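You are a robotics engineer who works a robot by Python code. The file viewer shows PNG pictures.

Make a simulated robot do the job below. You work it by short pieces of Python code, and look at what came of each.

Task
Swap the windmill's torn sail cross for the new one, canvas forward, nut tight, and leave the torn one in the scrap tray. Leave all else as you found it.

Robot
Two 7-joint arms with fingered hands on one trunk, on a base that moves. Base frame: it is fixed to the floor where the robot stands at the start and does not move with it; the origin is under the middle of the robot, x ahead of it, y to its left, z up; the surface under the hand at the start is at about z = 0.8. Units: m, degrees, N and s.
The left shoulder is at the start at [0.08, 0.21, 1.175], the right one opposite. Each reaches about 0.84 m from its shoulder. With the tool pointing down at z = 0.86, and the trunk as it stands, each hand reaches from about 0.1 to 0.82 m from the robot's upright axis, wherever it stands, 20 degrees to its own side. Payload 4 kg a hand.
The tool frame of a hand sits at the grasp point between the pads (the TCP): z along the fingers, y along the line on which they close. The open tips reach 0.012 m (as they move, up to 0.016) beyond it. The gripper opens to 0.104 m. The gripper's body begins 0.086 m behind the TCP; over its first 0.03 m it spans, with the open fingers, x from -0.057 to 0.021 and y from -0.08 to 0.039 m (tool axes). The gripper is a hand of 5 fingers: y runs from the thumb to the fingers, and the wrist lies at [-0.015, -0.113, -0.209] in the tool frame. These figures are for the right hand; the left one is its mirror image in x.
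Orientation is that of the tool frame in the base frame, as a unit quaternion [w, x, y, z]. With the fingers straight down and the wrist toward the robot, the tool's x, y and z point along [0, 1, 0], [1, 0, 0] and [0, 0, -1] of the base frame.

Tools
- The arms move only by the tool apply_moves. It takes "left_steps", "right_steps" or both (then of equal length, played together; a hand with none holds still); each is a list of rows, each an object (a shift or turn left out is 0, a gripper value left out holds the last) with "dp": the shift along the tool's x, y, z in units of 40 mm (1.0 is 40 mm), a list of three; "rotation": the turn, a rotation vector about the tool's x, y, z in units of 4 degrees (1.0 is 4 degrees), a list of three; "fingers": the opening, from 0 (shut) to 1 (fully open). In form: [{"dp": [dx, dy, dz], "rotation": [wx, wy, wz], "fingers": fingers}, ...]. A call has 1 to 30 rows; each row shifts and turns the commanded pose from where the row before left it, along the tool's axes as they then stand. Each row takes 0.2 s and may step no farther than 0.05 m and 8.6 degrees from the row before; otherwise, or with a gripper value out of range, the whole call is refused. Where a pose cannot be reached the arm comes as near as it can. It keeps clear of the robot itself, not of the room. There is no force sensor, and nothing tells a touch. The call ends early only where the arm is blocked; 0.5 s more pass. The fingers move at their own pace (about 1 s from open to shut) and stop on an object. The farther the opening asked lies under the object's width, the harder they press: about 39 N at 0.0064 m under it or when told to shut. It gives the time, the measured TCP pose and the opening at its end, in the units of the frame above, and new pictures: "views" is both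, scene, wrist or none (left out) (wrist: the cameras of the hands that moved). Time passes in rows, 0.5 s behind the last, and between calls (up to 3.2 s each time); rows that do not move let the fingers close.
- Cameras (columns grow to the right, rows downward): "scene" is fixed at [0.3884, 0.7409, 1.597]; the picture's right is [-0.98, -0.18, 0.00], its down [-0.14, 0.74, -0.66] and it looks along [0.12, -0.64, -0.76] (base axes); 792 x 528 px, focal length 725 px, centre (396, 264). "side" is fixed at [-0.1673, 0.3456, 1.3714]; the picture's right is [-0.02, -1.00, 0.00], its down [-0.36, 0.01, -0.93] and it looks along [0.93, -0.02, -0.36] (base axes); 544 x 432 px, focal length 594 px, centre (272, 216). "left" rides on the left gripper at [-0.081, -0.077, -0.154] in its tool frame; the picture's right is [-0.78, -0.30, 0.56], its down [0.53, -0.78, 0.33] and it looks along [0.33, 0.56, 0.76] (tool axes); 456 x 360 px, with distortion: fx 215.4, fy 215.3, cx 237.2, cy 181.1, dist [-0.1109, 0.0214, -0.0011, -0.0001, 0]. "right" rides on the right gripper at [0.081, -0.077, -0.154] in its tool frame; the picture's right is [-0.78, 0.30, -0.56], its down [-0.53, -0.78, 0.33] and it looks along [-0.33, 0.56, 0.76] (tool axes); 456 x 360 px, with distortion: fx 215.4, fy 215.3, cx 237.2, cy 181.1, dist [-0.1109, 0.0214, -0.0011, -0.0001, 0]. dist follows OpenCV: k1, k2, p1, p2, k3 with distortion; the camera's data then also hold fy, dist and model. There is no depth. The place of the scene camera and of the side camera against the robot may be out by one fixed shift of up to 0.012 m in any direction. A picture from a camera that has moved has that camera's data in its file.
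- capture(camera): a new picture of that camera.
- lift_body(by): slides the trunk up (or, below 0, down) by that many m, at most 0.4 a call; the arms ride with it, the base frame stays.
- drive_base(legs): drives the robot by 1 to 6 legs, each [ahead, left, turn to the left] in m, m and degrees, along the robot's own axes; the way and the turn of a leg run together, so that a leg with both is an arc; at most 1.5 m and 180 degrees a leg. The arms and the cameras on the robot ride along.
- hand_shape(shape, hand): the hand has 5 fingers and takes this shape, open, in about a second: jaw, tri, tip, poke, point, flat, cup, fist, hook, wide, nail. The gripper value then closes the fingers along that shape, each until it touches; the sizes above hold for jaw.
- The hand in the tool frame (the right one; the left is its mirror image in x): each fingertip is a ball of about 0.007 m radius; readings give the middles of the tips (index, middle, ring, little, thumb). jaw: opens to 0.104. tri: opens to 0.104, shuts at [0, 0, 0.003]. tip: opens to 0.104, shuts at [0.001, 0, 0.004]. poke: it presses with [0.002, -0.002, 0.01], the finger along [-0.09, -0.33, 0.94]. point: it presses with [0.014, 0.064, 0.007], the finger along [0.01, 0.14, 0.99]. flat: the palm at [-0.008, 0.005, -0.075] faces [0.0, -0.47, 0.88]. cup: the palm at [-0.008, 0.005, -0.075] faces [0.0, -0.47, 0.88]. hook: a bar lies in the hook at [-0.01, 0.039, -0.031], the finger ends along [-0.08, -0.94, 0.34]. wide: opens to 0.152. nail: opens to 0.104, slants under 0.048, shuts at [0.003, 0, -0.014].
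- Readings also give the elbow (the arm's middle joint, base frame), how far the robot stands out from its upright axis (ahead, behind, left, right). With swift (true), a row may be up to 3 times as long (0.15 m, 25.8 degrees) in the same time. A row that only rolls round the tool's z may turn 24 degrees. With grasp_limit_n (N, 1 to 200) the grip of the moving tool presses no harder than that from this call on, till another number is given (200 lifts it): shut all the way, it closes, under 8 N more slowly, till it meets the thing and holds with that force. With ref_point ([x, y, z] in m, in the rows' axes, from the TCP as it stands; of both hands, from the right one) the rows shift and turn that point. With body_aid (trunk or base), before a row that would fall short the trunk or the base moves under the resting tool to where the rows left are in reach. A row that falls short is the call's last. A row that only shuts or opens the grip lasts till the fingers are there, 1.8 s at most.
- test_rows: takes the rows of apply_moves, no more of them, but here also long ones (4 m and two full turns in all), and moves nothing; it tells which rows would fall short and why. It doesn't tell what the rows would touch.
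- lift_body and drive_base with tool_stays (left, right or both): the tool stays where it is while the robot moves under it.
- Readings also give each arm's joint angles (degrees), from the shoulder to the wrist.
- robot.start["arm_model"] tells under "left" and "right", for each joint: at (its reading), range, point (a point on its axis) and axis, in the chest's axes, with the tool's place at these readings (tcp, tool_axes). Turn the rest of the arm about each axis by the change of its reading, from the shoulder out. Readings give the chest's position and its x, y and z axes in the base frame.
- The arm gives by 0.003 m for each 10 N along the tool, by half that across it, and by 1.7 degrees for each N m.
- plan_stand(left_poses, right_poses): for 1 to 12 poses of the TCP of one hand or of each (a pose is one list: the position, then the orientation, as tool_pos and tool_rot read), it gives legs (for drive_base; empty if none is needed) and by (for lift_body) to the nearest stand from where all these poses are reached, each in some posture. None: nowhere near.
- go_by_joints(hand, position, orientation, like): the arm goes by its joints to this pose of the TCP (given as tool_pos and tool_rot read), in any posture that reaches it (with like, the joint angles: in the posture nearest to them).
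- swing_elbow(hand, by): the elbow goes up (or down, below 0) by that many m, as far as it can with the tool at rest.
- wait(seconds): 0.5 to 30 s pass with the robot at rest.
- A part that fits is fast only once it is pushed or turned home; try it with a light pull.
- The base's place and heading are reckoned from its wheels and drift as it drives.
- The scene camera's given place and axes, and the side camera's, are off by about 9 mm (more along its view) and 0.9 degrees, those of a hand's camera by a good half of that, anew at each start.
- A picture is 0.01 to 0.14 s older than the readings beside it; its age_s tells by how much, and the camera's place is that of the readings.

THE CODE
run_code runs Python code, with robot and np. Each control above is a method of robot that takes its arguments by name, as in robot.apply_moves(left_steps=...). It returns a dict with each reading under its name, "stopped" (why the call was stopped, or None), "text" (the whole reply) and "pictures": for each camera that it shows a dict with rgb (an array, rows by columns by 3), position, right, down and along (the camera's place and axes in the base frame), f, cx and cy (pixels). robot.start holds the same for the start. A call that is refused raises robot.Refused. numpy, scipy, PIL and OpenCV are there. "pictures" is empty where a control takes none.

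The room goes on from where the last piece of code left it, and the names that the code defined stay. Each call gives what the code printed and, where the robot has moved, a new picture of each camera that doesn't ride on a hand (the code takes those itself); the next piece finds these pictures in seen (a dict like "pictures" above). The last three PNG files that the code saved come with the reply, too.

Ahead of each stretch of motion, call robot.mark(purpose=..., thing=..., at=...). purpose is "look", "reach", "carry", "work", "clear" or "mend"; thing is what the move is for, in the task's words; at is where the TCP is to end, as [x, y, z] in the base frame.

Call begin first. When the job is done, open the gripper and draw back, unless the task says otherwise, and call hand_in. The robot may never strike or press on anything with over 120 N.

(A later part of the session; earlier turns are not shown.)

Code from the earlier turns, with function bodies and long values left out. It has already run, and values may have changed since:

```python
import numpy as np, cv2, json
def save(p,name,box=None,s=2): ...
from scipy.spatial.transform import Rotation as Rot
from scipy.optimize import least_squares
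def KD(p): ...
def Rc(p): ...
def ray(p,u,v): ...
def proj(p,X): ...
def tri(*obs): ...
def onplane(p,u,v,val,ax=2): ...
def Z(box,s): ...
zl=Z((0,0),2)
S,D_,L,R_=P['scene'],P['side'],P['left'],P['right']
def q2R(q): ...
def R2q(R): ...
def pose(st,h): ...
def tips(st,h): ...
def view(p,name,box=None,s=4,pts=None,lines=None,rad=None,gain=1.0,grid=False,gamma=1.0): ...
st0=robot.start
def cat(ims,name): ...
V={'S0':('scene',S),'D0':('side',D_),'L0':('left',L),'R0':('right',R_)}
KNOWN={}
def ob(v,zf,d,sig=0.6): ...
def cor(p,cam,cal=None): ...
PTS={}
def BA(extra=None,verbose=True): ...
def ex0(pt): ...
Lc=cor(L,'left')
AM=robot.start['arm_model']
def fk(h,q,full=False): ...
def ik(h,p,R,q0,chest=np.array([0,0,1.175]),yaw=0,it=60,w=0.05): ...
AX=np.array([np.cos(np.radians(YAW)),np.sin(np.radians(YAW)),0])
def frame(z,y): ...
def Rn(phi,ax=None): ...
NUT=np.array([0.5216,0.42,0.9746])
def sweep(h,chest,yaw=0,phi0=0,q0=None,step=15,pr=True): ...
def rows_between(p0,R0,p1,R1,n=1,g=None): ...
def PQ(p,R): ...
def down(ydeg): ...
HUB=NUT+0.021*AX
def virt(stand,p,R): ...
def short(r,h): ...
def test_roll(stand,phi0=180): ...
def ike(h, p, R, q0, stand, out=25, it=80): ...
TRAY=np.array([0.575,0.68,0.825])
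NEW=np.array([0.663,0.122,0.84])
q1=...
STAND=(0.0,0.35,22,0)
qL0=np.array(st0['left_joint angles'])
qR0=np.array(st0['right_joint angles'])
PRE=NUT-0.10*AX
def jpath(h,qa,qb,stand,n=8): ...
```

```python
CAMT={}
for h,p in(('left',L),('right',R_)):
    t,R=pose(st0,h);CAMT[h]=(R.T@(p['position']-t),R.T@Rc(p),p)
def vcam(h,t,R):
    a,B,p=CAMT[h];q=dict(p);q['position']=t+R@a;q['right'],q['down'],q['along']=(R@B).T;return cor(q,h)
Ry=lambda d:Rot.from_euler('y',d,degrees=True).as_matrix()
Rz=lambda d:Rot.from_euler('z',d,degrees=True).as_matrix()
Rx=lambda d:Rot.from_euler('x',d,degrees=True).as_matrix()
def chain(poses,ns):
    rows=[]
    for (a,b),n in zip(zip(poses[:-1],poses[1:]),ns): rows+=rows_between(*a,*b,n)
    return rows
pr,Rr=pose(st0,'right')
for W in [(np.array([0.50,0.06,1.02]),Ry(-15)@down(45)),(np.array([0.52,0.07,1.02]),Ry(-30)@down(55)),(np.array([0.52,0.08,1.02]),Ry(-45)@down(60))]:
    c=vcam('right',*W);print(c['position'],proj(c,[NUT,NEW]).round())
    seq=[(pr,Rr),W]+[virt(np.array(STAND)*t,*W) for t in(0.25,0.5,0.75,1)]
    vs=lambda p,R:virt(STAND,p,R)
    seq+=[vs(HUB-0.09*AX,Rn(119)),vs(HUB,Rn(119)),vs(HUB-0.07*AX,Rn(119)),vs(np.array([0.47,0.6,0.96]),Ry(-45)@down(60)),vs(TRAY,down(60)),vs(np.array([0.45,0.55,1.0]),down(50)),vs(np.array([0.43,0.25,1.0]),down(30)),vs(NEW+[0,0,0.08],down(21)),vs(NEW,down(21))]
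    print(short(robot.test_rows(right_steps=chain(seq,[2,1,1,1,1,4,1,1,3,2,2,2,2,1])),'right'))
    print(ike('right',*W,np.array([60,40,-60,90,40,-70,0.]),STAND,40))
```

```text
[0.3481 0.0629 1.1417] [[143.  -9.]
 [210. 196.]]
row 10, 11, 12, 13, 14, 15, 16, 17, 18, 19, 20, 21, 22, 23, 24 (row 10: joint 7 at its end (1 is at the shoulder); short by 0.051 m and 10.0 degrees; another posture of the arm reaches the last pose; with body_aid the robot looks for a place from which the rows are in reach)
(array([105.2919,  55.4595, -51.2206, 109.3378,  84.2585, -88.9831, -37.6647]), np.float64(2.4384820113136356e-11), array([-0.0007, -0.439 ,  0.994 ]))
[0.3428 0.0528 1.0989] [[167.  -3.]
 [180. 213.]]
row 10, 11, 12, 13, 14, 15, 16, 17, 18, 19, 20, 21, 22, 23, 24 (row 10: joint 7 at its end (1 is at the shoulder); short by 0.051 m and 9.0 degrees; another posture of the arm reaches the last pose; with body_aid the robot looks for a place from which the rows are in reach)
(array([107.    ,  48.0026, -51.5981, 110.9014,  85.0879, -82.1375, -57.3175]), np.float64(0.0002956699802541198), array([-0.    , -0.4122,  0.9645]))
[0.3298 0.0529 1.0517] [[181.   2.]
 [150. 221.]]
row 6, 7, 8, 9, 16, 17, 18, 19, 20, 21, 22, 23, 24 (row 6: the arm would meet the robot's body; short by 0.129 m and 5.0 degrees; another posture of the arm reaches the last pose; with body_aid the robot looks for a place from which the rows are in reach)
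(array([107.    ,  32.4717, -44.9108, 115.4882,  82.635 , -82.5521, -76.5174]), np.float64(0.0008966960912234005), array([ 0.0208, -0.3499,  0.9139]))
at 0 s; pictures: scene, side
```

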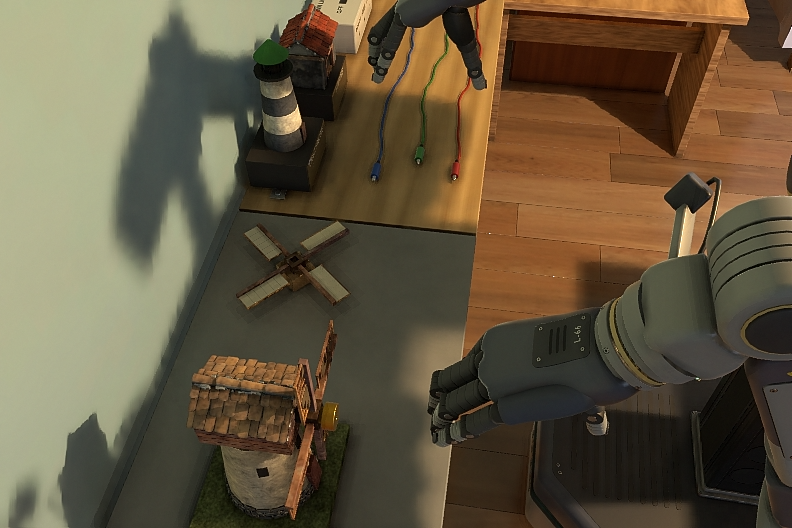

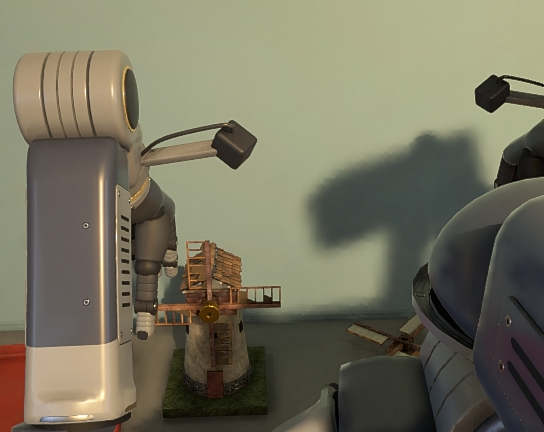

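```python
pl,Rl=pose(st0,'left')
def first_short(s):
    return None if s is None else int(s.split('row ')[1].split(',')[0].split(' ')[0])
def test_roll(stand,phi0=180):
    res=[]
    via=(np.array([0.53,0.42,0.975]),Rn(180))
    tg=virt(stand,NUT-0.05*AX,Rn(phi0))
    for sg in(1,-1):
        rows=chain([(pl,Rl),via,tg,virt(stand,NUT,Rn(phi0))],[6,5,1])+[{'rotation':[0,0,sg*15/4]}]*14
        s=short(robot.test_rows(left_steps=rows),'left');k=first_short(s)
        res.append((phi0+sg*210,'') if s is None else (phi0+sg*15*(k-13),s.split('(',1)[1][:70]))
    return res
def test_right(stand,ph,W,hd=60):
    vs=lambda p,R:virt(stand,p,R)
    seq=[(pr,Rr),W]+[virt(np.array(stand)*t,*W) for t in(0.33,0.66,1)]
    seq+=[vs(HUB-0.07*AX,Rn(ph)),vs(HUB,Rn(ph)),vs(HUB-0.06*AX,Rn(ph)),vs(TRAY+[-0.04,-0.03,0.1],down(hd)),vs(TRAY,down(hd)),vs(np.array([0.45,0.55,1.0]),down(50)),vs(np.array([0.43,0.25,1.0]),down(30)),vs(NEW+[0,0,0.08],down(21)),vs(NEW,down(21))]
    s=short(robot.test_rows(right_steps=chain(seq,[2,1,1,1,6,1,1,6,1,2,2,2,1])),'right')
    return s and (first_short(s),s.split('(',1)[1][:70])
W=(np.array([0.50,0.06,1.02]),Ry(-15)@down(45))
for stand in [(0,0.35,22,0),(0,0.3,32,0),(0,0.4,10,0),(0.0,0.43,0,0),(0,0.35,22,0.05),(0,0.35,22,-0.07),(-0.03,0.38,25,0)]:
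    print(stand,*test_roll(stand),*[(ph,test_right(stand,ph,W)) for ph in(29,119,209)],sep='\n    ')
```

```text
(0, 0.35, 22, 0)
    (210, 'row 15: joint 7 at its end (1 is at the shoulder); short by 0.0 m and ')
    (105, 'row 18: joint 2, 5 at its end (1 is at the shoulder); short by 0.002 m')
    (29, None)
    (119, (11, "row 11: the arm would meet the robot's body; short by 0.043 m and 9.0 "))
    (209, (18, 'row 18: joint 1, 2 at its end (1 is at the shoulder); short by 0.01 m '))
(0, 0.3, 32, 0)
    (345, 'row 24: joint 1, 3, 7 at its end (1 is at the shoulder); short by 0.00')
    (105, 'row 18: joint 2, 5 at its end (1 is at the shoulder); short by 0.001 m')
    (29, (8, "row 8: the arm would meet the robot's body; short by 0.007 m and 3.0 d"))
    (119, (8, "row 8: the arm would meet the robot's body; short by 0.036 m and 7.0 d"))
    (209, (17, 'row 17: joint 1, 7 at its end (1 is at the shoulder); short by 0.011 m'))
(0, 0.4, 10, 0)
    (180, 'row 13: joint 2, 7 at its end (1 is at the shoulder); short by 0.001 m')
    (105, 'row 18: joint 2, 5 at its end (1 is at the shoulder); short by 0.002 m')
    (29, None)
    (119, (11, "row 11: the arm would meet the robot's body; short by 0.026 m and 5.0 "))
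    (209, (19, 'row 19: joint 1, 2 at its end (1 is at the shoulder); short by 0.038 m'))
(0.0, 0.43, 0, 0)
    (180, 'row 13: joint 2, 7 at its end (1 is at the shoulder); short by 0.001 m')
    (120, 'row 17: joint 2, 5 at its end (1 is at the shoulder); short by 0.002 m')
    (29, None)
    (119, (11, 'row 11: joint 1 at its end (1 is at the shoulder); short by 0.057 m an'))
    (209, (19, 'row 19: joint 1, 2 at its end (1 is at the shoulder); short by 0.032 m'))
(0, 0.35, 22, 0.05)
    (180, 'row 13: joint 7 at its end (1 is at the shoulder); short by 0.001 m an')
    (90, 'row 19: joint 2, 5 at its end (1 is at the shoulder); short by 0.001 m')
    (29, None)
    (119, (11, 'row 11: joint 7 at its end (1 is at the shoulder); short by 0.061 m an'))
    (209, (18, 'row 18: joint 1, 2 at its end (1 is at the shoulder); short by 0.008 m'))
(0, 0.35, 22, -0.07)
    (135, "row 10: the arm would meet the robot's body; short by 0.049 m and 1.0 ")
    (225, "row 10: the arm would meet the robot's body; short by 0.049 m and 1.0 ")
    (29, None)
    (119, (8, "row 8: the arm would meet the robot's body; short by 0.013 m and 3.0 d"))
    (209, (8, "row 8: the arm would meet the robot's body; short by 0.028 m and 8.0 d"))
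(-0.03, 0.38, 25, 0)
    (180, 'row 13: joint 2, 7 at its end (1 is at the shoulder); short by 0.003 m')
    (105, 'row 18: joint 2, 5 at its end (1 is at the shoulder); short by 0.001 m')
    (29, None)
    (119, (11, 'row 11: joint 7 at its end (1 is at the shoulder); short by 0.02 m and'))
    (209, (18, 'row 18: joint 1 at its end (1 is at the shoulder); short by 0.032 m an'))
at 0 s; pictures: scene, side
```

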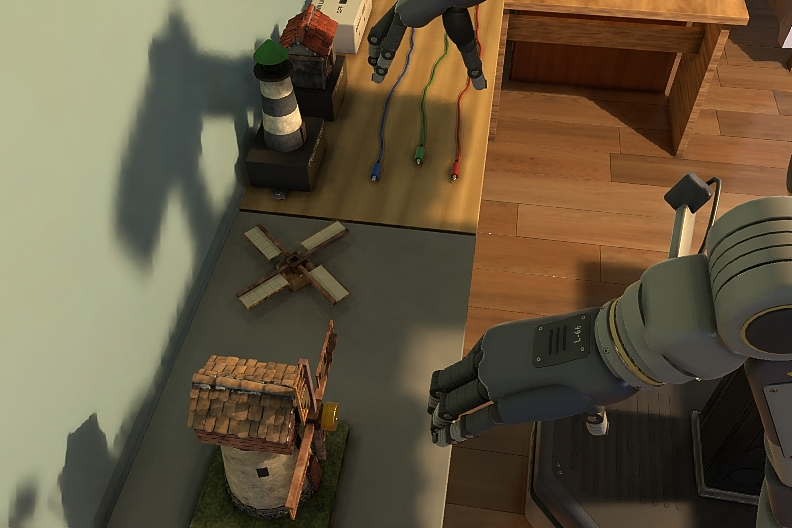

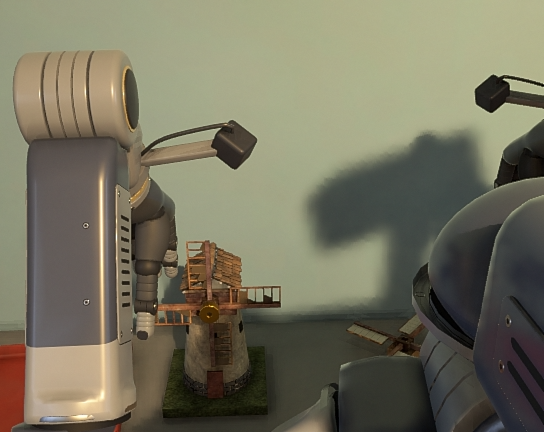

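```python
def test_roll2(stand,vias,ns,phi0):
    res=[]
    for sg in(1,-1):
        rows=chain([(pl,Rl)]+vias+[virt(stand,NUT-0.05*AX,Rn(phi0)),virt(stand,NUT,Rn(phi0))],ns+[1]);n0=len(rows)
        rows+=[{'rotation':[0,0,sg*15/4]}]*14
        s=short(robot.test_rows(left_steps=rows),'left');k=first_short(s)
        res.append((phi0+sg*210,'') if s is None else (phi0+sg*15*(k-n0-1) if k>n0 else 'entry',s.split('(',1)[1][:70]))
    return res
for stand in [(0,0.35,22,0),(0,0.4,10,0),(0.0,0.43,0,0),(-0.03,0.38,25,0),(0,0.35,22,0.05)]:
    print(stand,*test_roll2(stand,[(np.array([0.45,0.2,0.95]),down(-80))],[4,8],300),sep='\n    ')
```

```text
(0, 0.35, 22, 0)
    (480, 'row 26: joint 3, 6 at its end (1 is at the shoulder); short by 0.001 m')
    (90, '')
(0, 0.4, 10, 0)
    (465, 'row 25: joint 3, 6 at its end (1 is at the shoulder); short by 0.002 m')
    (90, '')
(0.0, 0.43, 0, 0)
    (450, 'row 24: joint 3, 6 at its end (1 is at the shoulder); short by 0.003 m')
    (90, '')
(-0.03, 0.38, 25, 0)
    (495, 'row 27: joint 3, 7 at its end (1 is at the shoulder); short by 0.001 m')
    (90, '')
(0, 0.35, 22, 0.05)
    (495, 'row 27: joint 3, 6 at its end (1 is at the shoulder); short by 0.002 m')
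    (90, '')
at 0 s; pictures: scene, side
```

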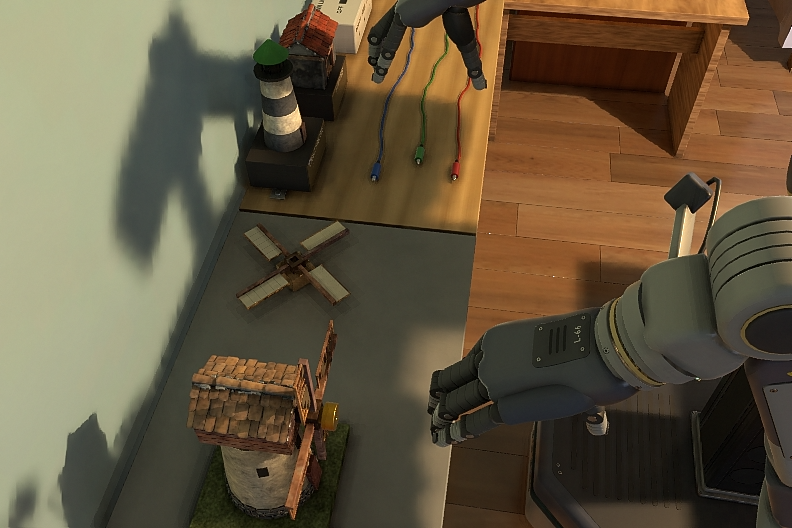

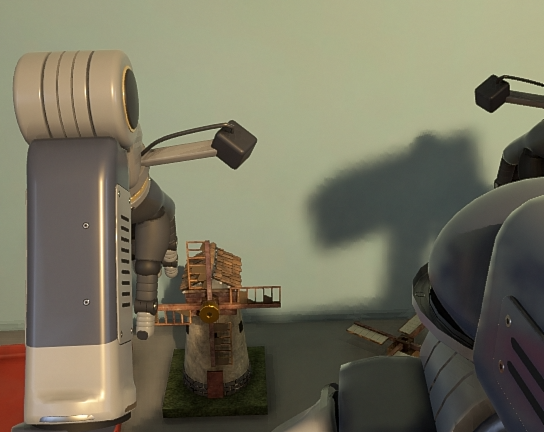

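```python
STAND=(0,0.35,22,0)
for W in [(np.array([0.50,0.09,1.03]),Ry(-15)@down(65)),(np.array([0.52,0.10,1.03]),Ry(-25)@down(80)),(np.array([0.53,0.10,1.02]),Rx(15)@Ry(-15)@down(70))]:
    c=vcam('right',*W);print(c['position'],proj(c,[NUT,NEW]).round(),test_right(STAND,29,W))
    print(ike('right',*W,np.array([60,40,-60,90,40,-70,0.]),STAND,40))
    print(ike('right',*W,qR0,(0,0,0,0),60))
# left entry after the drive
pw=Rz(22)@pl+[0,0.35,0];Rw=Rz(22)@Rl
print(pw)
for vias,ns in [([(np.array([0.37,0.68,1.0]),Ry(-20)@down(-70))],[5,8]),([],[12])]:
    for ph in(330,360):
        print(ph,test_roll2(STAND,[virt(STAND,*v) for v in vias],ns,ph))
```

```text
[0.3539 0.0533 1.1533] [[212.  37.]
 [220. 229.]] None
(array([ 96.5019,  59.2819, -47.9343, 104.7378,  90.8731, -96.5989, -49.7068]), np.float64(6.706502826649613e-10), array([ 0.0345, -0.4594,  1.0097]))
(array([ 10.6883,  74.1669, -63.3354,  92.1978,  56.4179, -74.4023,   2.509 ]), np.float64(1.526563641808392e-09), array([ 0.3554, -0.2823,  1.085 ]))
[0.3667 0.0363 1.1316] [[241.  54.]
 [193. 240.]] None
(array([ 93.9889,  58.9531, -48.3282, 102.9373,  92.0788, -94.9751, -67.5329]), np.float64(5.116669010997388e-10), array([ 0.0453, -0.4601,  1.0084]))
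(array([  9.6461,  74.1465, -63.591 ,  88.614 ,  58.4288, -69.7023, -17.8527]), np.float64(3.715168956969136e-14), array([ 0.3566, -0.2773,  1.0849]))
[0.3874 0.0233 1.128 ] [[186.  69.]
 [212. 262.]] None
(array([ 94.7098,  57.1728, -50.1264,  92.373 , 100.8741, -91.4836, -59.1761]), np.float64(1.1260935014618235e-12), array([ 0.0422, -0.4546,  1.0011]))
(array([ 17.8766,  70.0789, -67.1432,  88.3598,  66.6496, -54.1505,  -8.5435]), np.float64(3.650894424583821e-10), array([ 0.3378, -0.315 ,  1.0658]))
[0.1572 0.9018 1.0957]
330 [(480, 'row 25: joint 3, 6 at its end (1 is at the shoulder); short by 0.001 m'), (120, '')]
360 [(480, 'row 23: joint 3, 6 at its end (1 is at the shoulder); short by 0.003 m'), (150, '')]
330 [('entry', "row 5: the arm would meet the robot's body; short by 0.04 m and 11.0 d"), ('entry', "row 5: the arm would meet the robot's body; short by 0.04 m and 11.0 d")]
360 [('entry', 'row 12: joint 1, 7 at its end (1 is at the shoulder); short by 0.012 m'), ('entry', 'row 12: joint 1, 7 at its end (1 is at the shoulder); short by 0.012 m')]
at 0 s; pictures: scene, side
```

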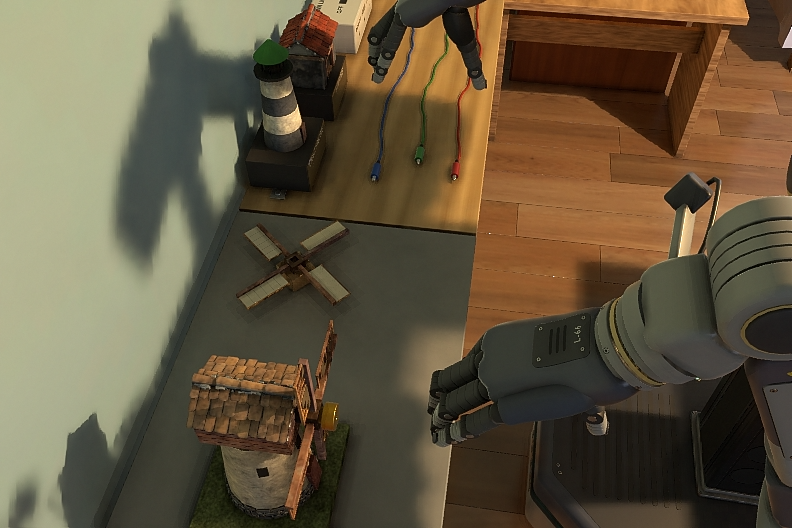

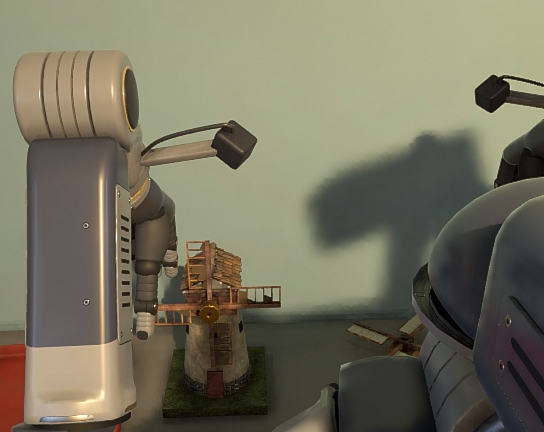

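```python
from scipy.interpolate import CubicSpline,PchipInterpolator
from scipy.spatial.transform import RotationSpline,Slerp
ST=dict(st0)
def upd(r):
    for k,v in r.items():
        if k not in('text','pictures'): ST[k]=v
    return r
def cur(h): return pose(ST,h)
def show(h,full=False):
    p,R=cur(h);print(h,'t',ST['time'],p,'z',R[:,2],'y',R[:,1],'w',ST[h+'_gripper_width'],'q',ST[h+'_joint angles'],'elbow',ST[h+'_elbow'],'stopped',ST.get('stopped'))
    if full: print(np.array(ST[h+'_fingertips']))
def path(poses,vmax=0.04,wmax=7.5,n=None,ease=True):
    ps=np.array([p for p,_ in poses]);Rs=Rot.from_matrix([R for _,R in poses])
    d=[max(np.linalg.norm(ps[i+1]-ps[i])/vmax,np.degrees((Rs[i].inv()*Rs[i+1]).magnitude())/wmax,1e-3) for i in range(len(ps)-1)]
    t=np.r_[0,np.cumsum(d)]
    if len(ps)==2: fp=lambda s:ps[0]+np.outer(s/t[-1],ps[1]-ps[0]);fr=Slerp(t,Rs)
    else: fp=PchipInterpolator(t,ps);fr=RotationSpline(t,Rs)
    s=np.linspace(0,t[-1],400);s[-1]=t[-1];pp=fp(s);rr=fr(s)
    ds=np.maximum(np.linalg.norm(np.diff(pp,axis=0),axis=1)/vmax,np.degrees((rr[:-1].inv()*rr[1:]).magnitude())/wmax)+1e-9
    c=np.r_[0,np.cumsum(ds)]
    if n is None: n=max(1,int(np.ceil(c[-1]+(1 if ease and c[-1]>2 else 0))))
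    w=np.ones(n)
    if ease and n>=4: w[0]=w[-1]=0.5
    u=np.minimum(np.interp(np.cumsum(w)/w.sum()*c[-1],c,s),t[-1])
    return list(zip(fp(u),fr(u).as_matrix()))
def torows(start,seq,g=None):
    rows=[];p,R=start
    for i,(p1,R1) in enumerate(seq):
        r={'dp':[float(x) for x in R.T@(p1-p)/0.04],'rotation':[float(x) for x in np.degrees(Rot.from_matrix(R.T@R1).as_rotvec())/4]}
        if g is not None: r['fingers']=float(g)
        rows.append(r);p,R=p1,R1
    return rows
def mv(h,way,g=None,test=False,views='none',**kw):
    ex={k:kw.pop(k) for k in list(kw) if k in('grasp_limit_n',)}
    start=kw.pop('start',None) or cur(h)
    rows=torows(start,path([start]+way,**kw),g)
    s=short(robot.test_rows(**{h+'_steps':rows}),h)
    if test or s: print('rows',len(rows),'short:',s);return None
    r=upd(robot.apply_moves(**{h+'_steps':rows},views=views,**ex));show(h)
    p,R=cur(h);print('   rows',len(rows),'err mm',((p-way[-1][0])*1000).round(1),'deg',np.degrees(Rot.from_matrix(R@way[-1][1].T).as_rotvec()).round(2))
    return r
def snap(name,cam,n=3):
    ps=[robot.capture(camera=cam)['pictures'][cam] for _ in range(n)]
    p=dict(ps[-1]);p['rgb']=np.mean([q['rgb'].astype(float) for q in ps],0).round().astype(np.uint8)
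    p['st']={k:v for k,v in ST.items() if k!='arm_model'}
    V[name]=(cam,p);return p
def C(name): return cor(V[name][1],V[name][0])
W=(np.array([0.52,0.10,1.03]),Ry(-25)@down(80))
robot.mark(purpose='reach',thing='torn sail cross',at=list(W[0]))
upd(robot.hand_shape(shape='tip',hand='right'));show('right',True)
mv('right',[W])
snap('R1','right');snap('S1','scene');snap('D1','side')
view(C('R1'),'a.png',s=3,pts=[PTS[k] for k in PTS],gamma=0.7)
view(C('S1'),'b.png',(300,0,560,220),5,pts=tips(ST,'right'),rad=0.007,gamma=0.7)
```

```text
right t 0.9 [0.4913 0.0438 1.1082] z [-0.0014 -0.0014 -1.    ] y [ 1.     -0.     -0.0014] w 0.1032 q [-1.7, 85.9, -54.2, 87.8, 41.7, -115.5, 64.1] elbow [0.3785, -0.2177, 1.1437] stopped None
[[-0.0002  0.0571  0.0036]
 [-0.0091 -0.0042 -0.0418]
 [-0.0251 -0.0058 -0.0494]
 [-0.0358 -0.0089 -0.0559]
 [ 0.0001 -0.0589  0.0019]]
right t 4.7 [0.5183 0.0979 1.0313] z [ 0.4198  0.0032 -0.9076] y [0.1621 0.9836 0.0785] w 0.1039 q [12.3, 77.8, -68.1, 90.0, 61.8, -66.2, -15.0] elbow [0.3606, -0.2895, 1.1025] stopped None
   rows 13 err mm [-1.7 -2.1  1.3] deg [ 0.32  0.18 -0.26]
at 5 s; pictures: scene, side, a.png, b.png
```

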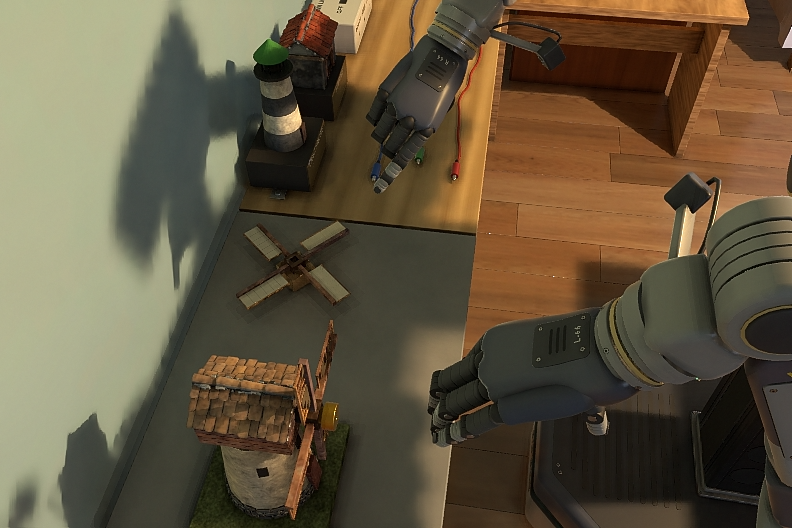

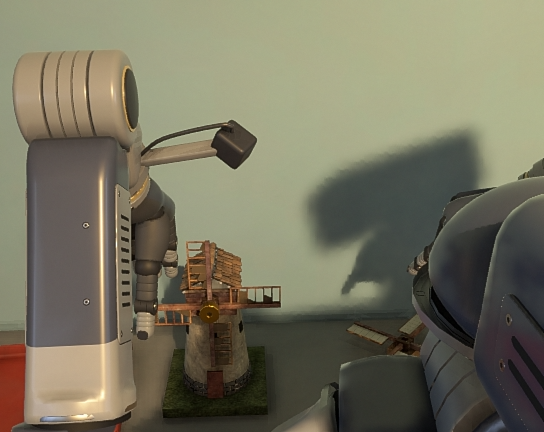

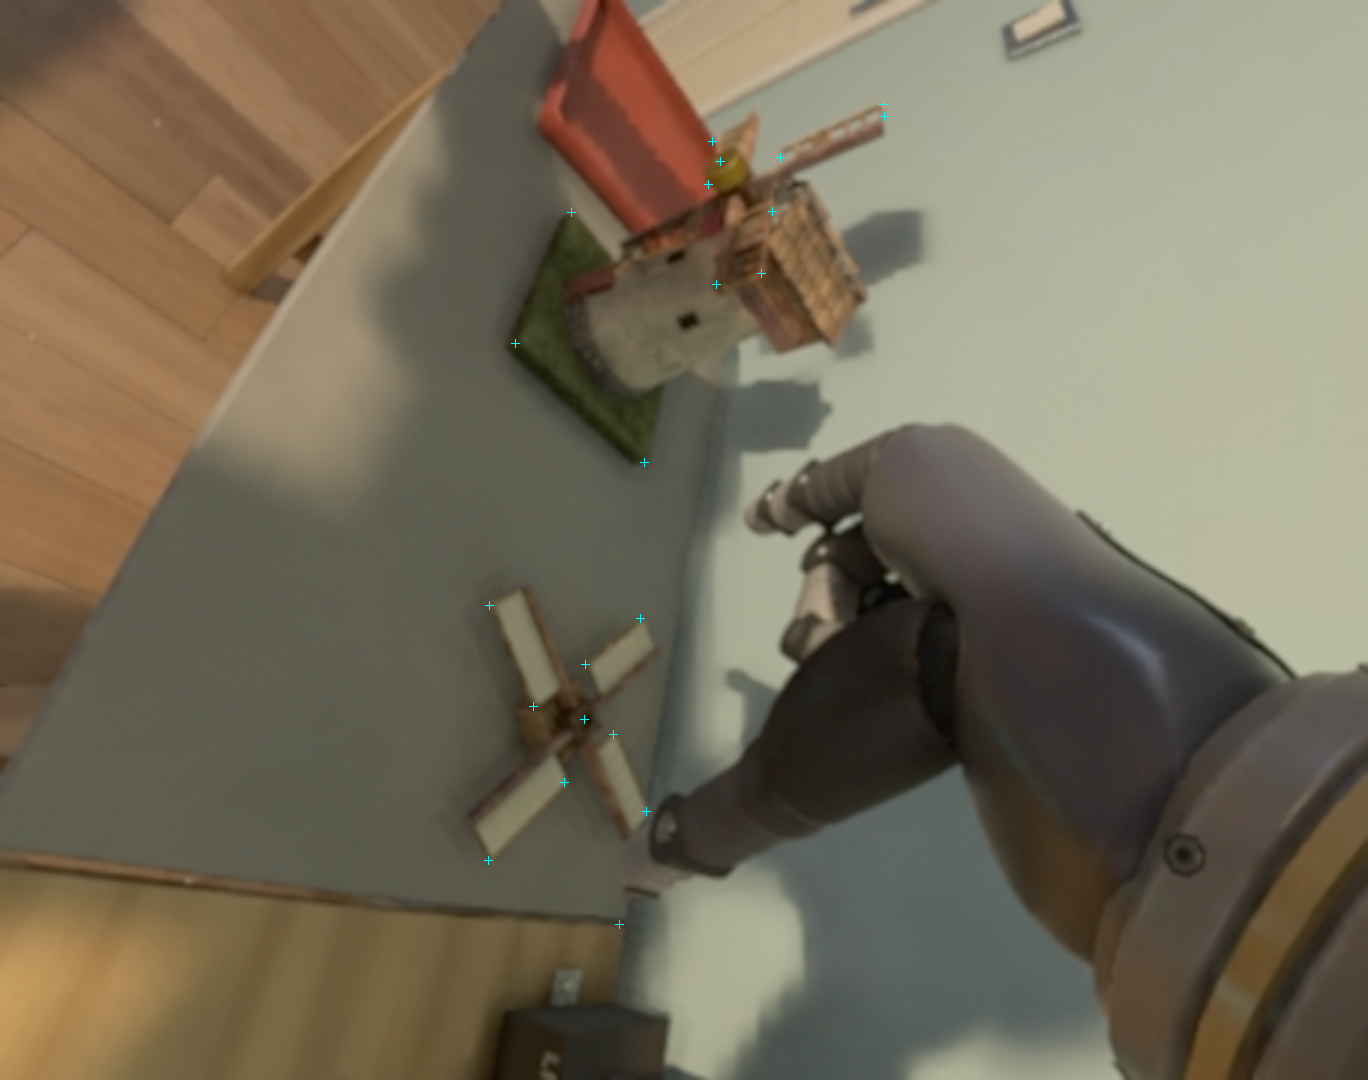

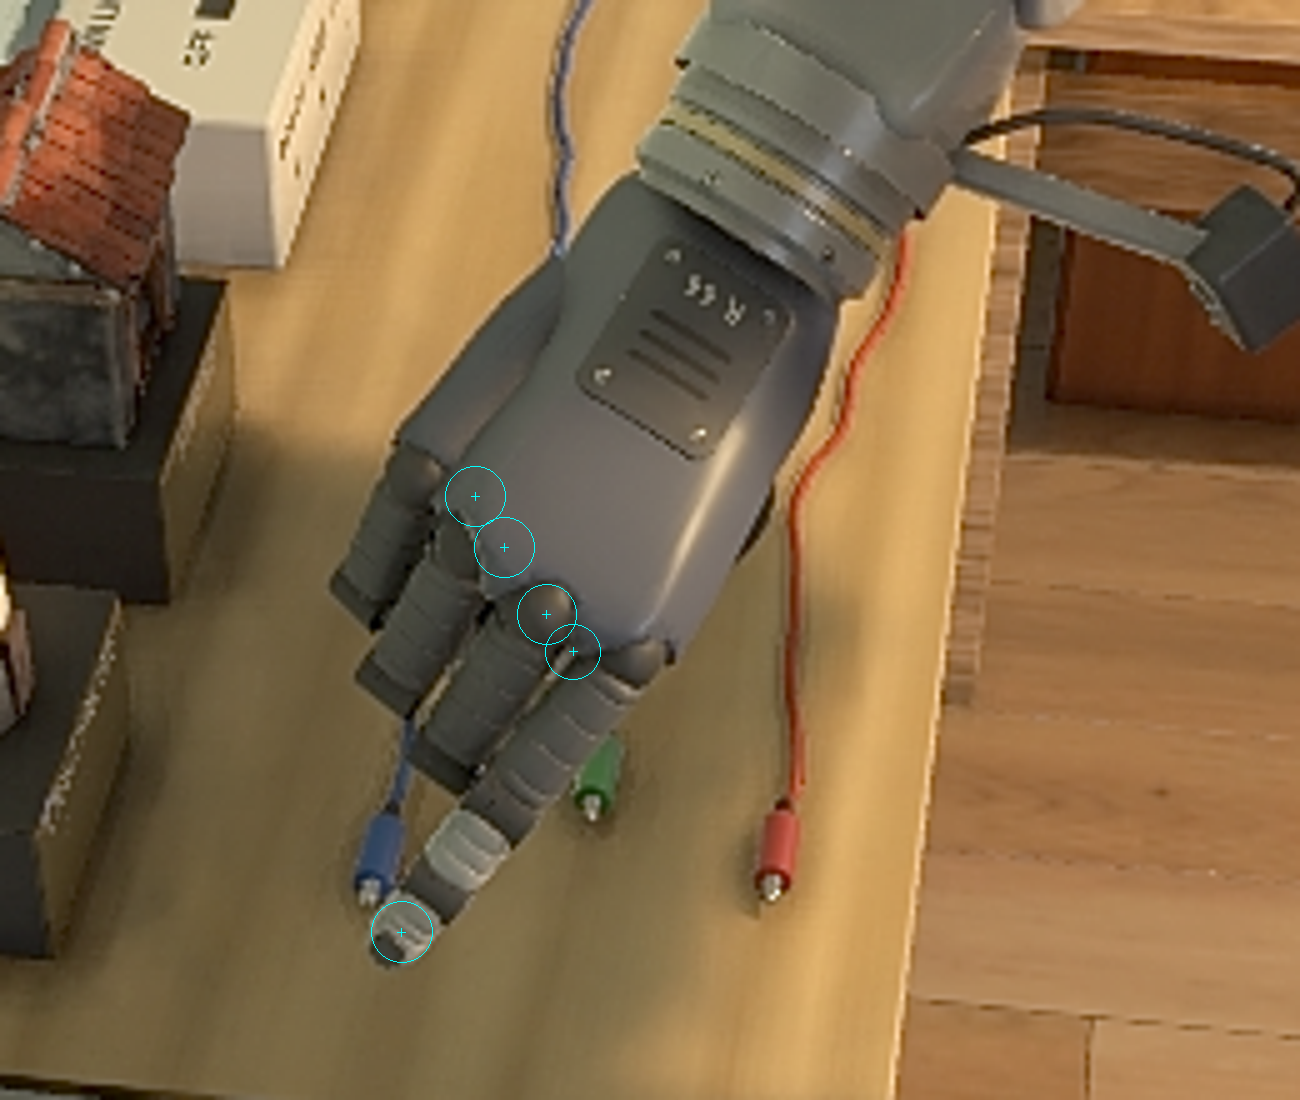

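```python
def toolfromcam(h,p):
    a,B,_=CAMT[h];R=Rc(p)@B.T;return np.array(p['position'])-R@a,R
def now(h):
    return toolfromcam(h,robot.capture(camera=h)['pictures'][h])
print(toolfromcam('right',V['R1'][1]),cur('right'))
for i in range(3): print(now('right')[0],now('left')[0])
snap('R1','right',5)
view(C('R1'),'a.png',(160,20,310,165),8,gamma=0.7)
view(C('R1'),'b.png',(145,155,275,315),8,gamma=0.7)
view(C('R1'),'c.png',(165,0,255,90),10,gamma=0.7)
```

```text
(array([0.5186, 0.0969, 1.0311]), array([[-0.8923,  0.1623,  0.4214],
       [ 0.1798,  0.9837,  0.0019],
       [-0.4142,  0.0774, -0.9069]])) (array([0.5183, 0.0979, 1.0313]), array([[-0.893 ,  0.1621,  0.4198],
       [ 0.1801,  0.9836,  0.0032],
       [-0.4125,  0.0785, -0.9076]]))
[0.5186 0.0969 1.0311] [0.3523 0.4525 1.0957]
[0.5186 0.0969 1.0311] [0.3523 0.4525 1.0957]
[0.5186 0.0969 1.0311] [0.3523 0.4525 1.0957]
at 5 s; pictures: a.png, b.png, c.png
```

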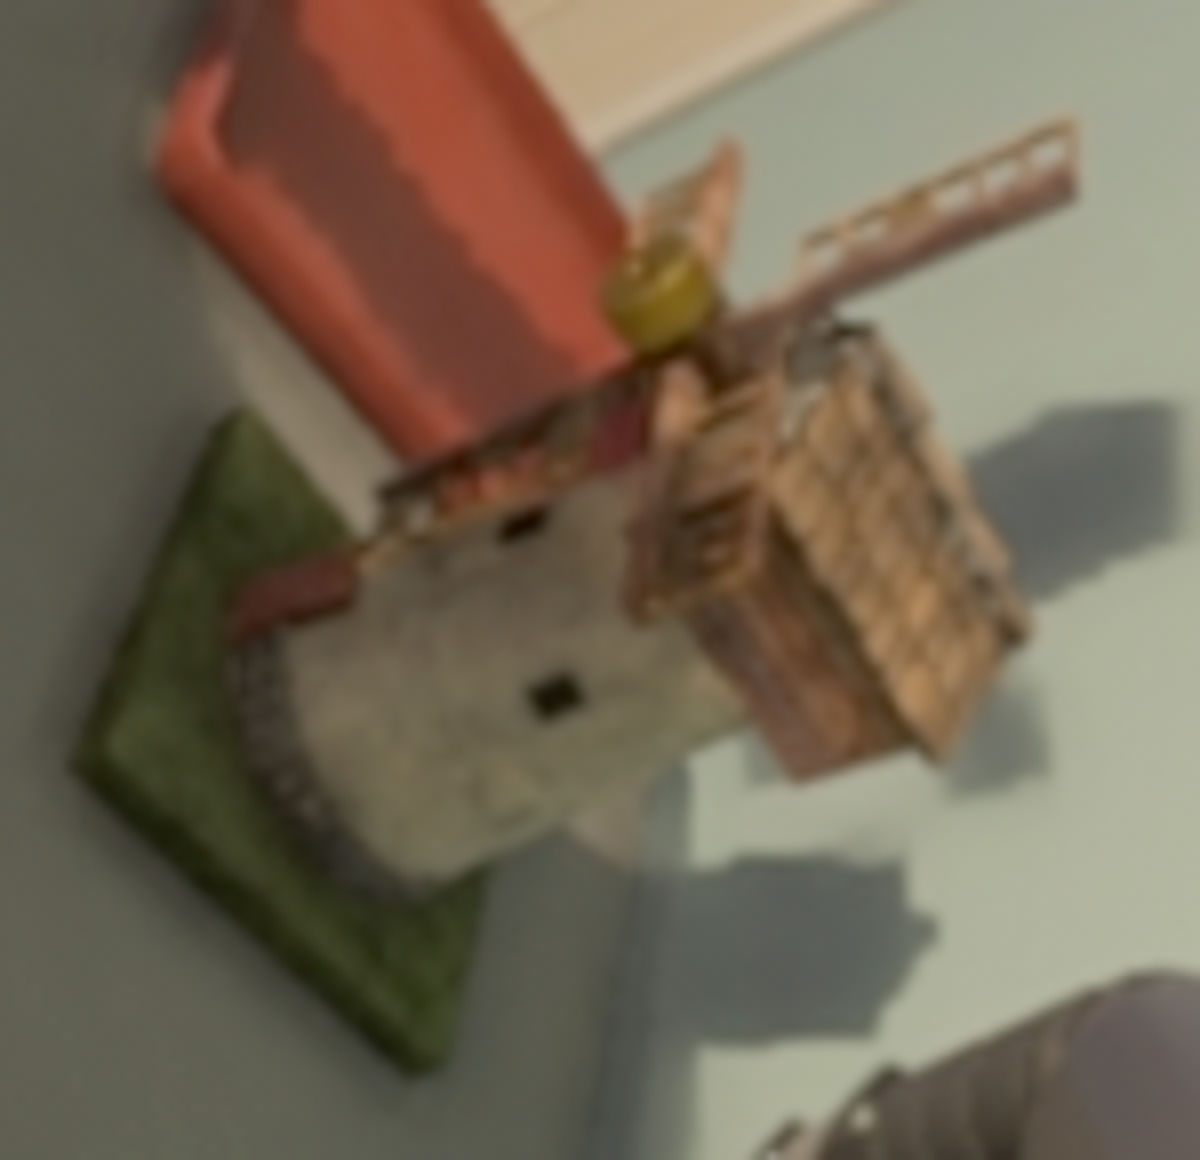

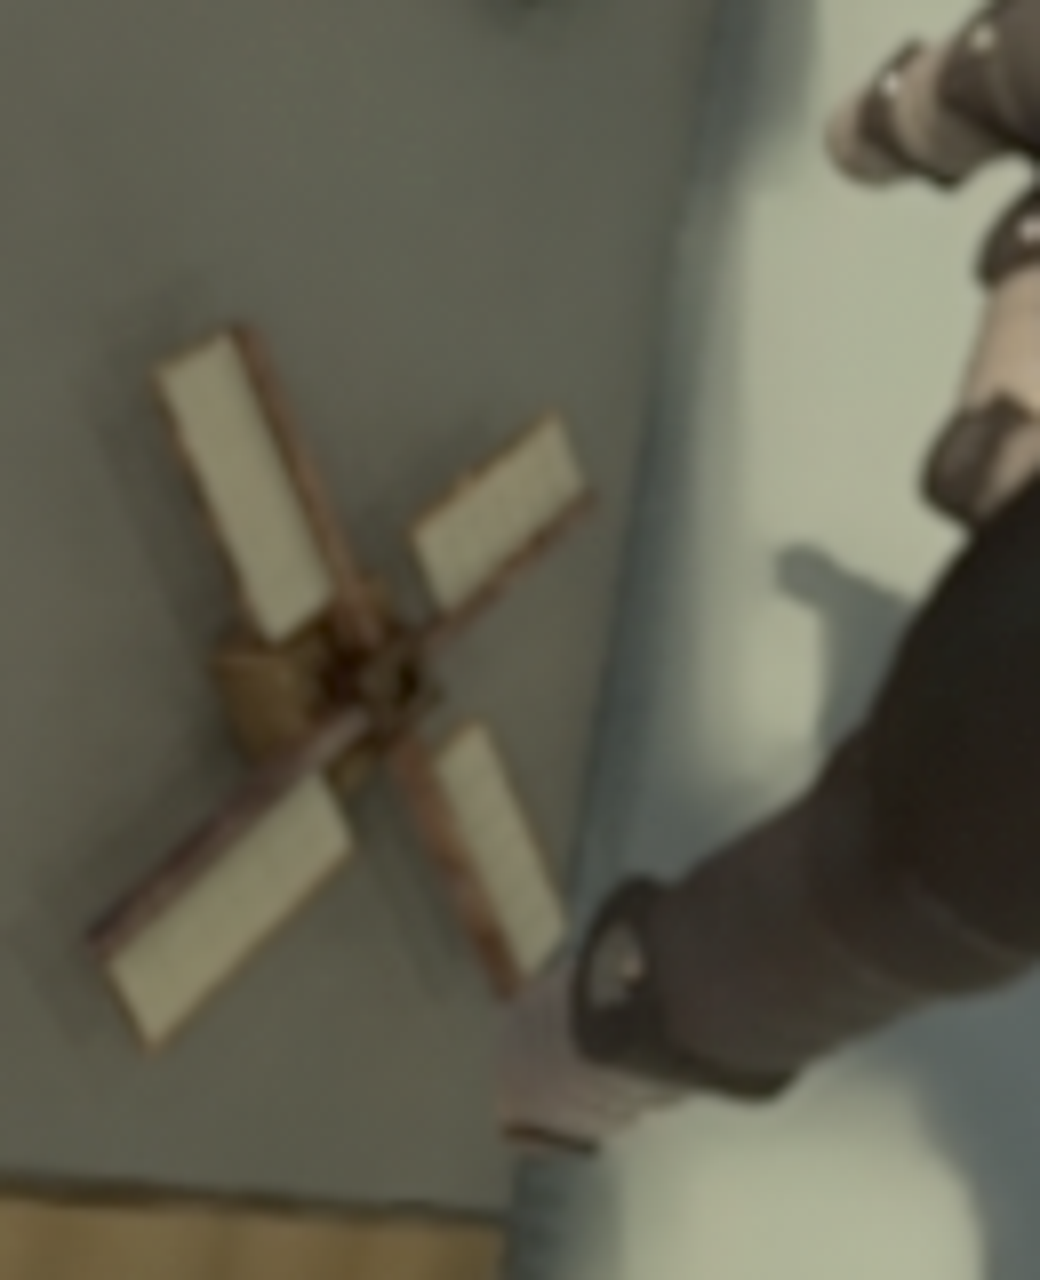

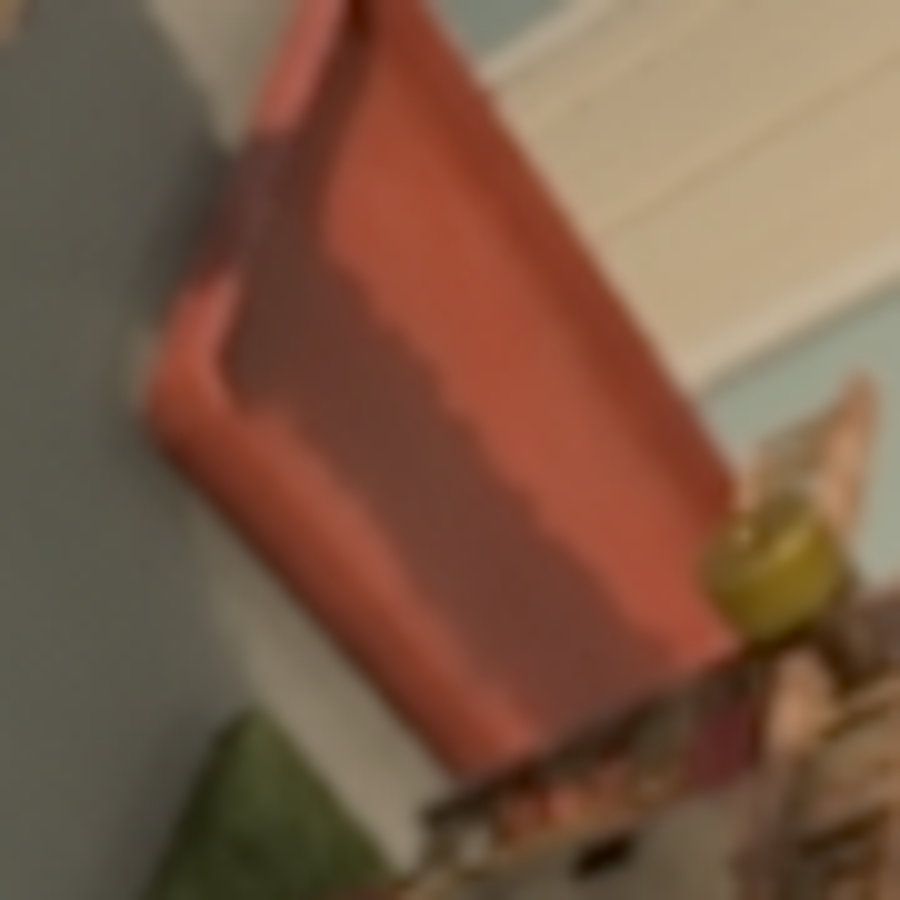

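```python
ob('R1',Z((145,155),8),{'Eo':(152,368),'Ei':(268,652),'Ao':(555,410),'Ai':(410,530),'Bo':(572,930),'Bi':(480,720),'Co':(152,1057),'Ci':(357,850),'nh':(392,675)},0.7)
ob('R1',Z((160,20),8),{'nut':(642,266),'tTo':(1074,120),'tTs':(1076,178),'tTi':(802,244),'bFR':(98,752),'bFL':(243,412),'bBR':(437,1052),'tRo':(750,572),'tRs':(632,605)},0.9)
T1=tips(V['S1'][1]['st'],'right');KNOWN['R1ix']=T1[0];KNOWN['R1th']=T1[4]
ob('S1',Z((300,0),5),{'R1ix':(400,935)},1.0)
ob('R1',Z((145,155),8),{'R1ix':(877,135)},1.2)
BA(ex0)
th=np.radians(22);v=(th/2)/np.sin(th/2)*(Rz(-11)@np.array([0,0.35,0]));print(v)
robot.mark(purpose='reach',thing='nut',at=[0.157,0.902,1.096])
upd(robot.hand_shape(shape='tri',hand='left'));show('left',True)
r=upd(robot.drive_base(legs=[[float(v[0]),float(v[1]),22]],tool_stays='right'));print(r['text'])
```

```text
scene [-5.5311  0.1655 -8.1165] [-0.2323 -0.5742  0.5747]
side [-1.0512 -7.7893  6.9279] [ 0.2094 -0.1823  0.0325]
left [3.025  0.9838 7.1693] [0.2216 0.8266 0.3535]
right [-1.5723 -0.6111 -6.4228] [-0.1736 -0.1358  0.0385]
Ai [0.6607 0.1587 0.8349] [1.3 0.9 1.7]
Ao [0.7033 0.2105 0.8356] [1.4 1.  1.6]
Bi [0.7012 0.1232 0.8358] [1.4 0.9 1.8]
Bo [0.7535 0.0812 0.836 ] [1.7 1.1 1.9]
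Ci [0.6673 0.0829 0.8358] [1.3 0.9 1.8]
Co [0.6245 0.031  0.8356] [1.2 0.9 1.8]
Ei [0.6264 0.118  0.8355] [1.1 0.9 1.7]
Eo [0.5742 0.1615 0.8353] [0.9 0.8 1.7]
bBR [0.6859 0.3492 0.8158] [2.  1.4 1.8]
bFL [0.5336 0.4934 0.8148] [1.9 1.6 1.8]
bFR [0.5367 0.3438 0.8152] [1.  1.1 1.6]
blue [ 0.5966 -0.0945  0.8065] [2.4 4.4 5.7]
nh [0.6621 0.1219 0.8437] [1.4 1.  1.9]
nut [0.5218 0.42   0.9753] [1.2 0.9 1.2]
tLi [0.5431 0.4476 0.948 ] [5.  1.4 3.7]
tLo [0.5434 0.511  0.9395] [1.6 1.4 2.5]
tRi [0.5514 0.393  0.9986] [5.6 1.  3.6]
tRo [0.547  0.3258 1.0021] [1.1 0.8 1.1]
tRs [0.5432 0.3258 0.9761] [1.  0.8 1.1]
tTi [0.5441 0.4478 1.0024] [2.1 1.2 1.5]
tTo [0.544  0.4475 1.0697] [1.4 0.8 1.1]
tTs [0.5396 0.4201 1.0718] [1.4 0.8 1.1]
tabB [0.7902 0.0034 0.8026] [2.8 2.4 3.4]
tabF [ 0.4231 -0.0061  0.8026] [1.3 2.1 3.4]
rms 0.7831048288405354 [('L0', 'L0th', array([-1.7, -1.8])), ('L0', 'tTi', array([ 2.5, -0. ])), ('L0', 'tLo', array([-0. ,  2.7])), ('R1', 'tTs', array([ 0. , -2.4])), ('R1', 'bBR', array([0.4, 2.4]))]
[0.0672 0.3457 0.    ]
left t 5.5 [0.3523 0.4526 1.0958] z [-0.0028 -0.0028 -1.    ] y [ 1.     -0.     -0.0028] w 0.1022 q [83.0, 66.1, -28.4, 106.2, 71.9, -115.3, -1.8] elbow [0.1024, 0.4778, 1.0373] stopped None
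[[-0.0081  0.0582  0.003 ]
 [ 0.0089  0.058   0.0042]
 [ 0.0253 -0.0079 -0.0523]
 [ 0.0354 -0.0089 -0.056 ]
 [ 0.0003 -0.0589  0.0026]]
time: 13.0
left_tool_pos: [0.1537, 0.9059, 1.0961]
left_tool_rot: [-0.001, 0.556, 0.831, -0.002]
left_gripper_width: 0.1022
left_shape: tri
left_fingertips: [[-0.0081, 0.0582, 0.003], [0.0089, 0.058, 0.0042], [0.0251, -0.0066, -0.0549], [0.0354, -0.0087, -0.0607], [-0.0004, -0.0601, 0.0025]]
left_joint angles: [82.9, 66.3, -28.5, 106.0, 71.8, -115.3, -1.8]
left_elbow: [-0.0832, 0.8329, 1.0401]
right_tool_pos: [0.5222, 0.1053, 1.0309]
right_tool_rot: [0.216, 0.082, 0.973, 0.022]
right_gripper_width: 0.1039
right_shape: tip
right_fingertips: [[0.0002, 0.0586, 0.0021], [-0.0092, -0.0045, -0.0473], [-0.0253, -0.0072, -0.055], [-0.0368, -0.0081, -0.0619], [0.001, -0.0603, 0.0021]]
right_joint angles: [97.6, 61.7, -52.3, 103.0, 95.7, -91.5, -68.2]
right_elbow: [0.2053, -0.0632, 1.0207]
trunk travel left (down, up): [-0.549, 0.291]
robot x, y, heading: [-0.0004, 0.3523, 22.6]
stands out: [0.429, 0.27, 0.544, 0.552]
chest position: [0.0016, 0.3542, 1.1738]
chest axes: [[0.9238, 0.3829, -0.0011], [-0.3829, 0.9238, -0.0006], [0.0008, 0.001, 1.0]]
at 13 s; pictures: scene, side
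```

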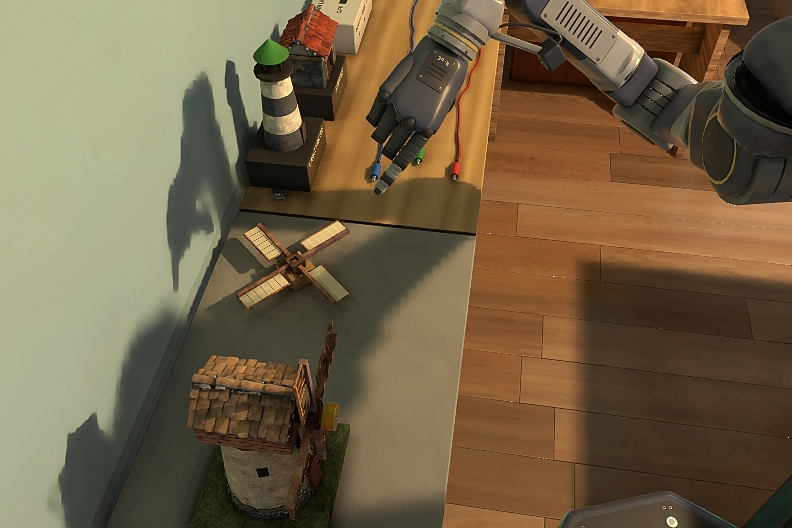

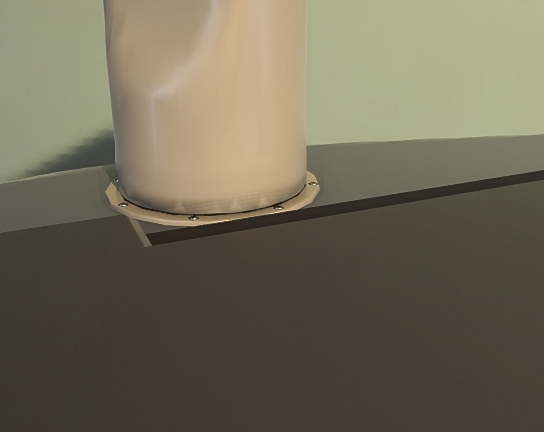

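```python
snap('R2','right',5);snap('S2','scene',5);snap('L2','left',5)
print({k:v for k,v in V['S2'][1].items() if k not in('rgb','st')})
allp=[PTS[k] for k in PTS]
view(C('R2'),'a.png',(140,10,320,320),4.5,pts=allp,gamma=0.7)
view(C('L2'),'b.png',s=3,pts=allp,gamma=0.7)
a=view(C('S2'),'c.png',(350,130,430,210),8,pts=tips(ST,'right')[:1],rad=0.007,gamma=0.7)
b=view(C('S2'),'c.png',(255,225,335,305),8,gamma=0.8);cat([a,b],'c.png')
```

```text
{'position': array([0.3884, 0.7409, 1.597 ]), 'right': array([-0.9833, -0.182 ,  0.    ]), 'down': array([-0.1375,  0.743 , -0.655 ]), 'along': array([ 0.1192, -0.644 , -0.7557]), 'f': 725.3, 'cx': 396.0, 'cy': 264.0, 'age_s': 0.088}
at 13 s; pictures: a.png, b.png, c.png
```

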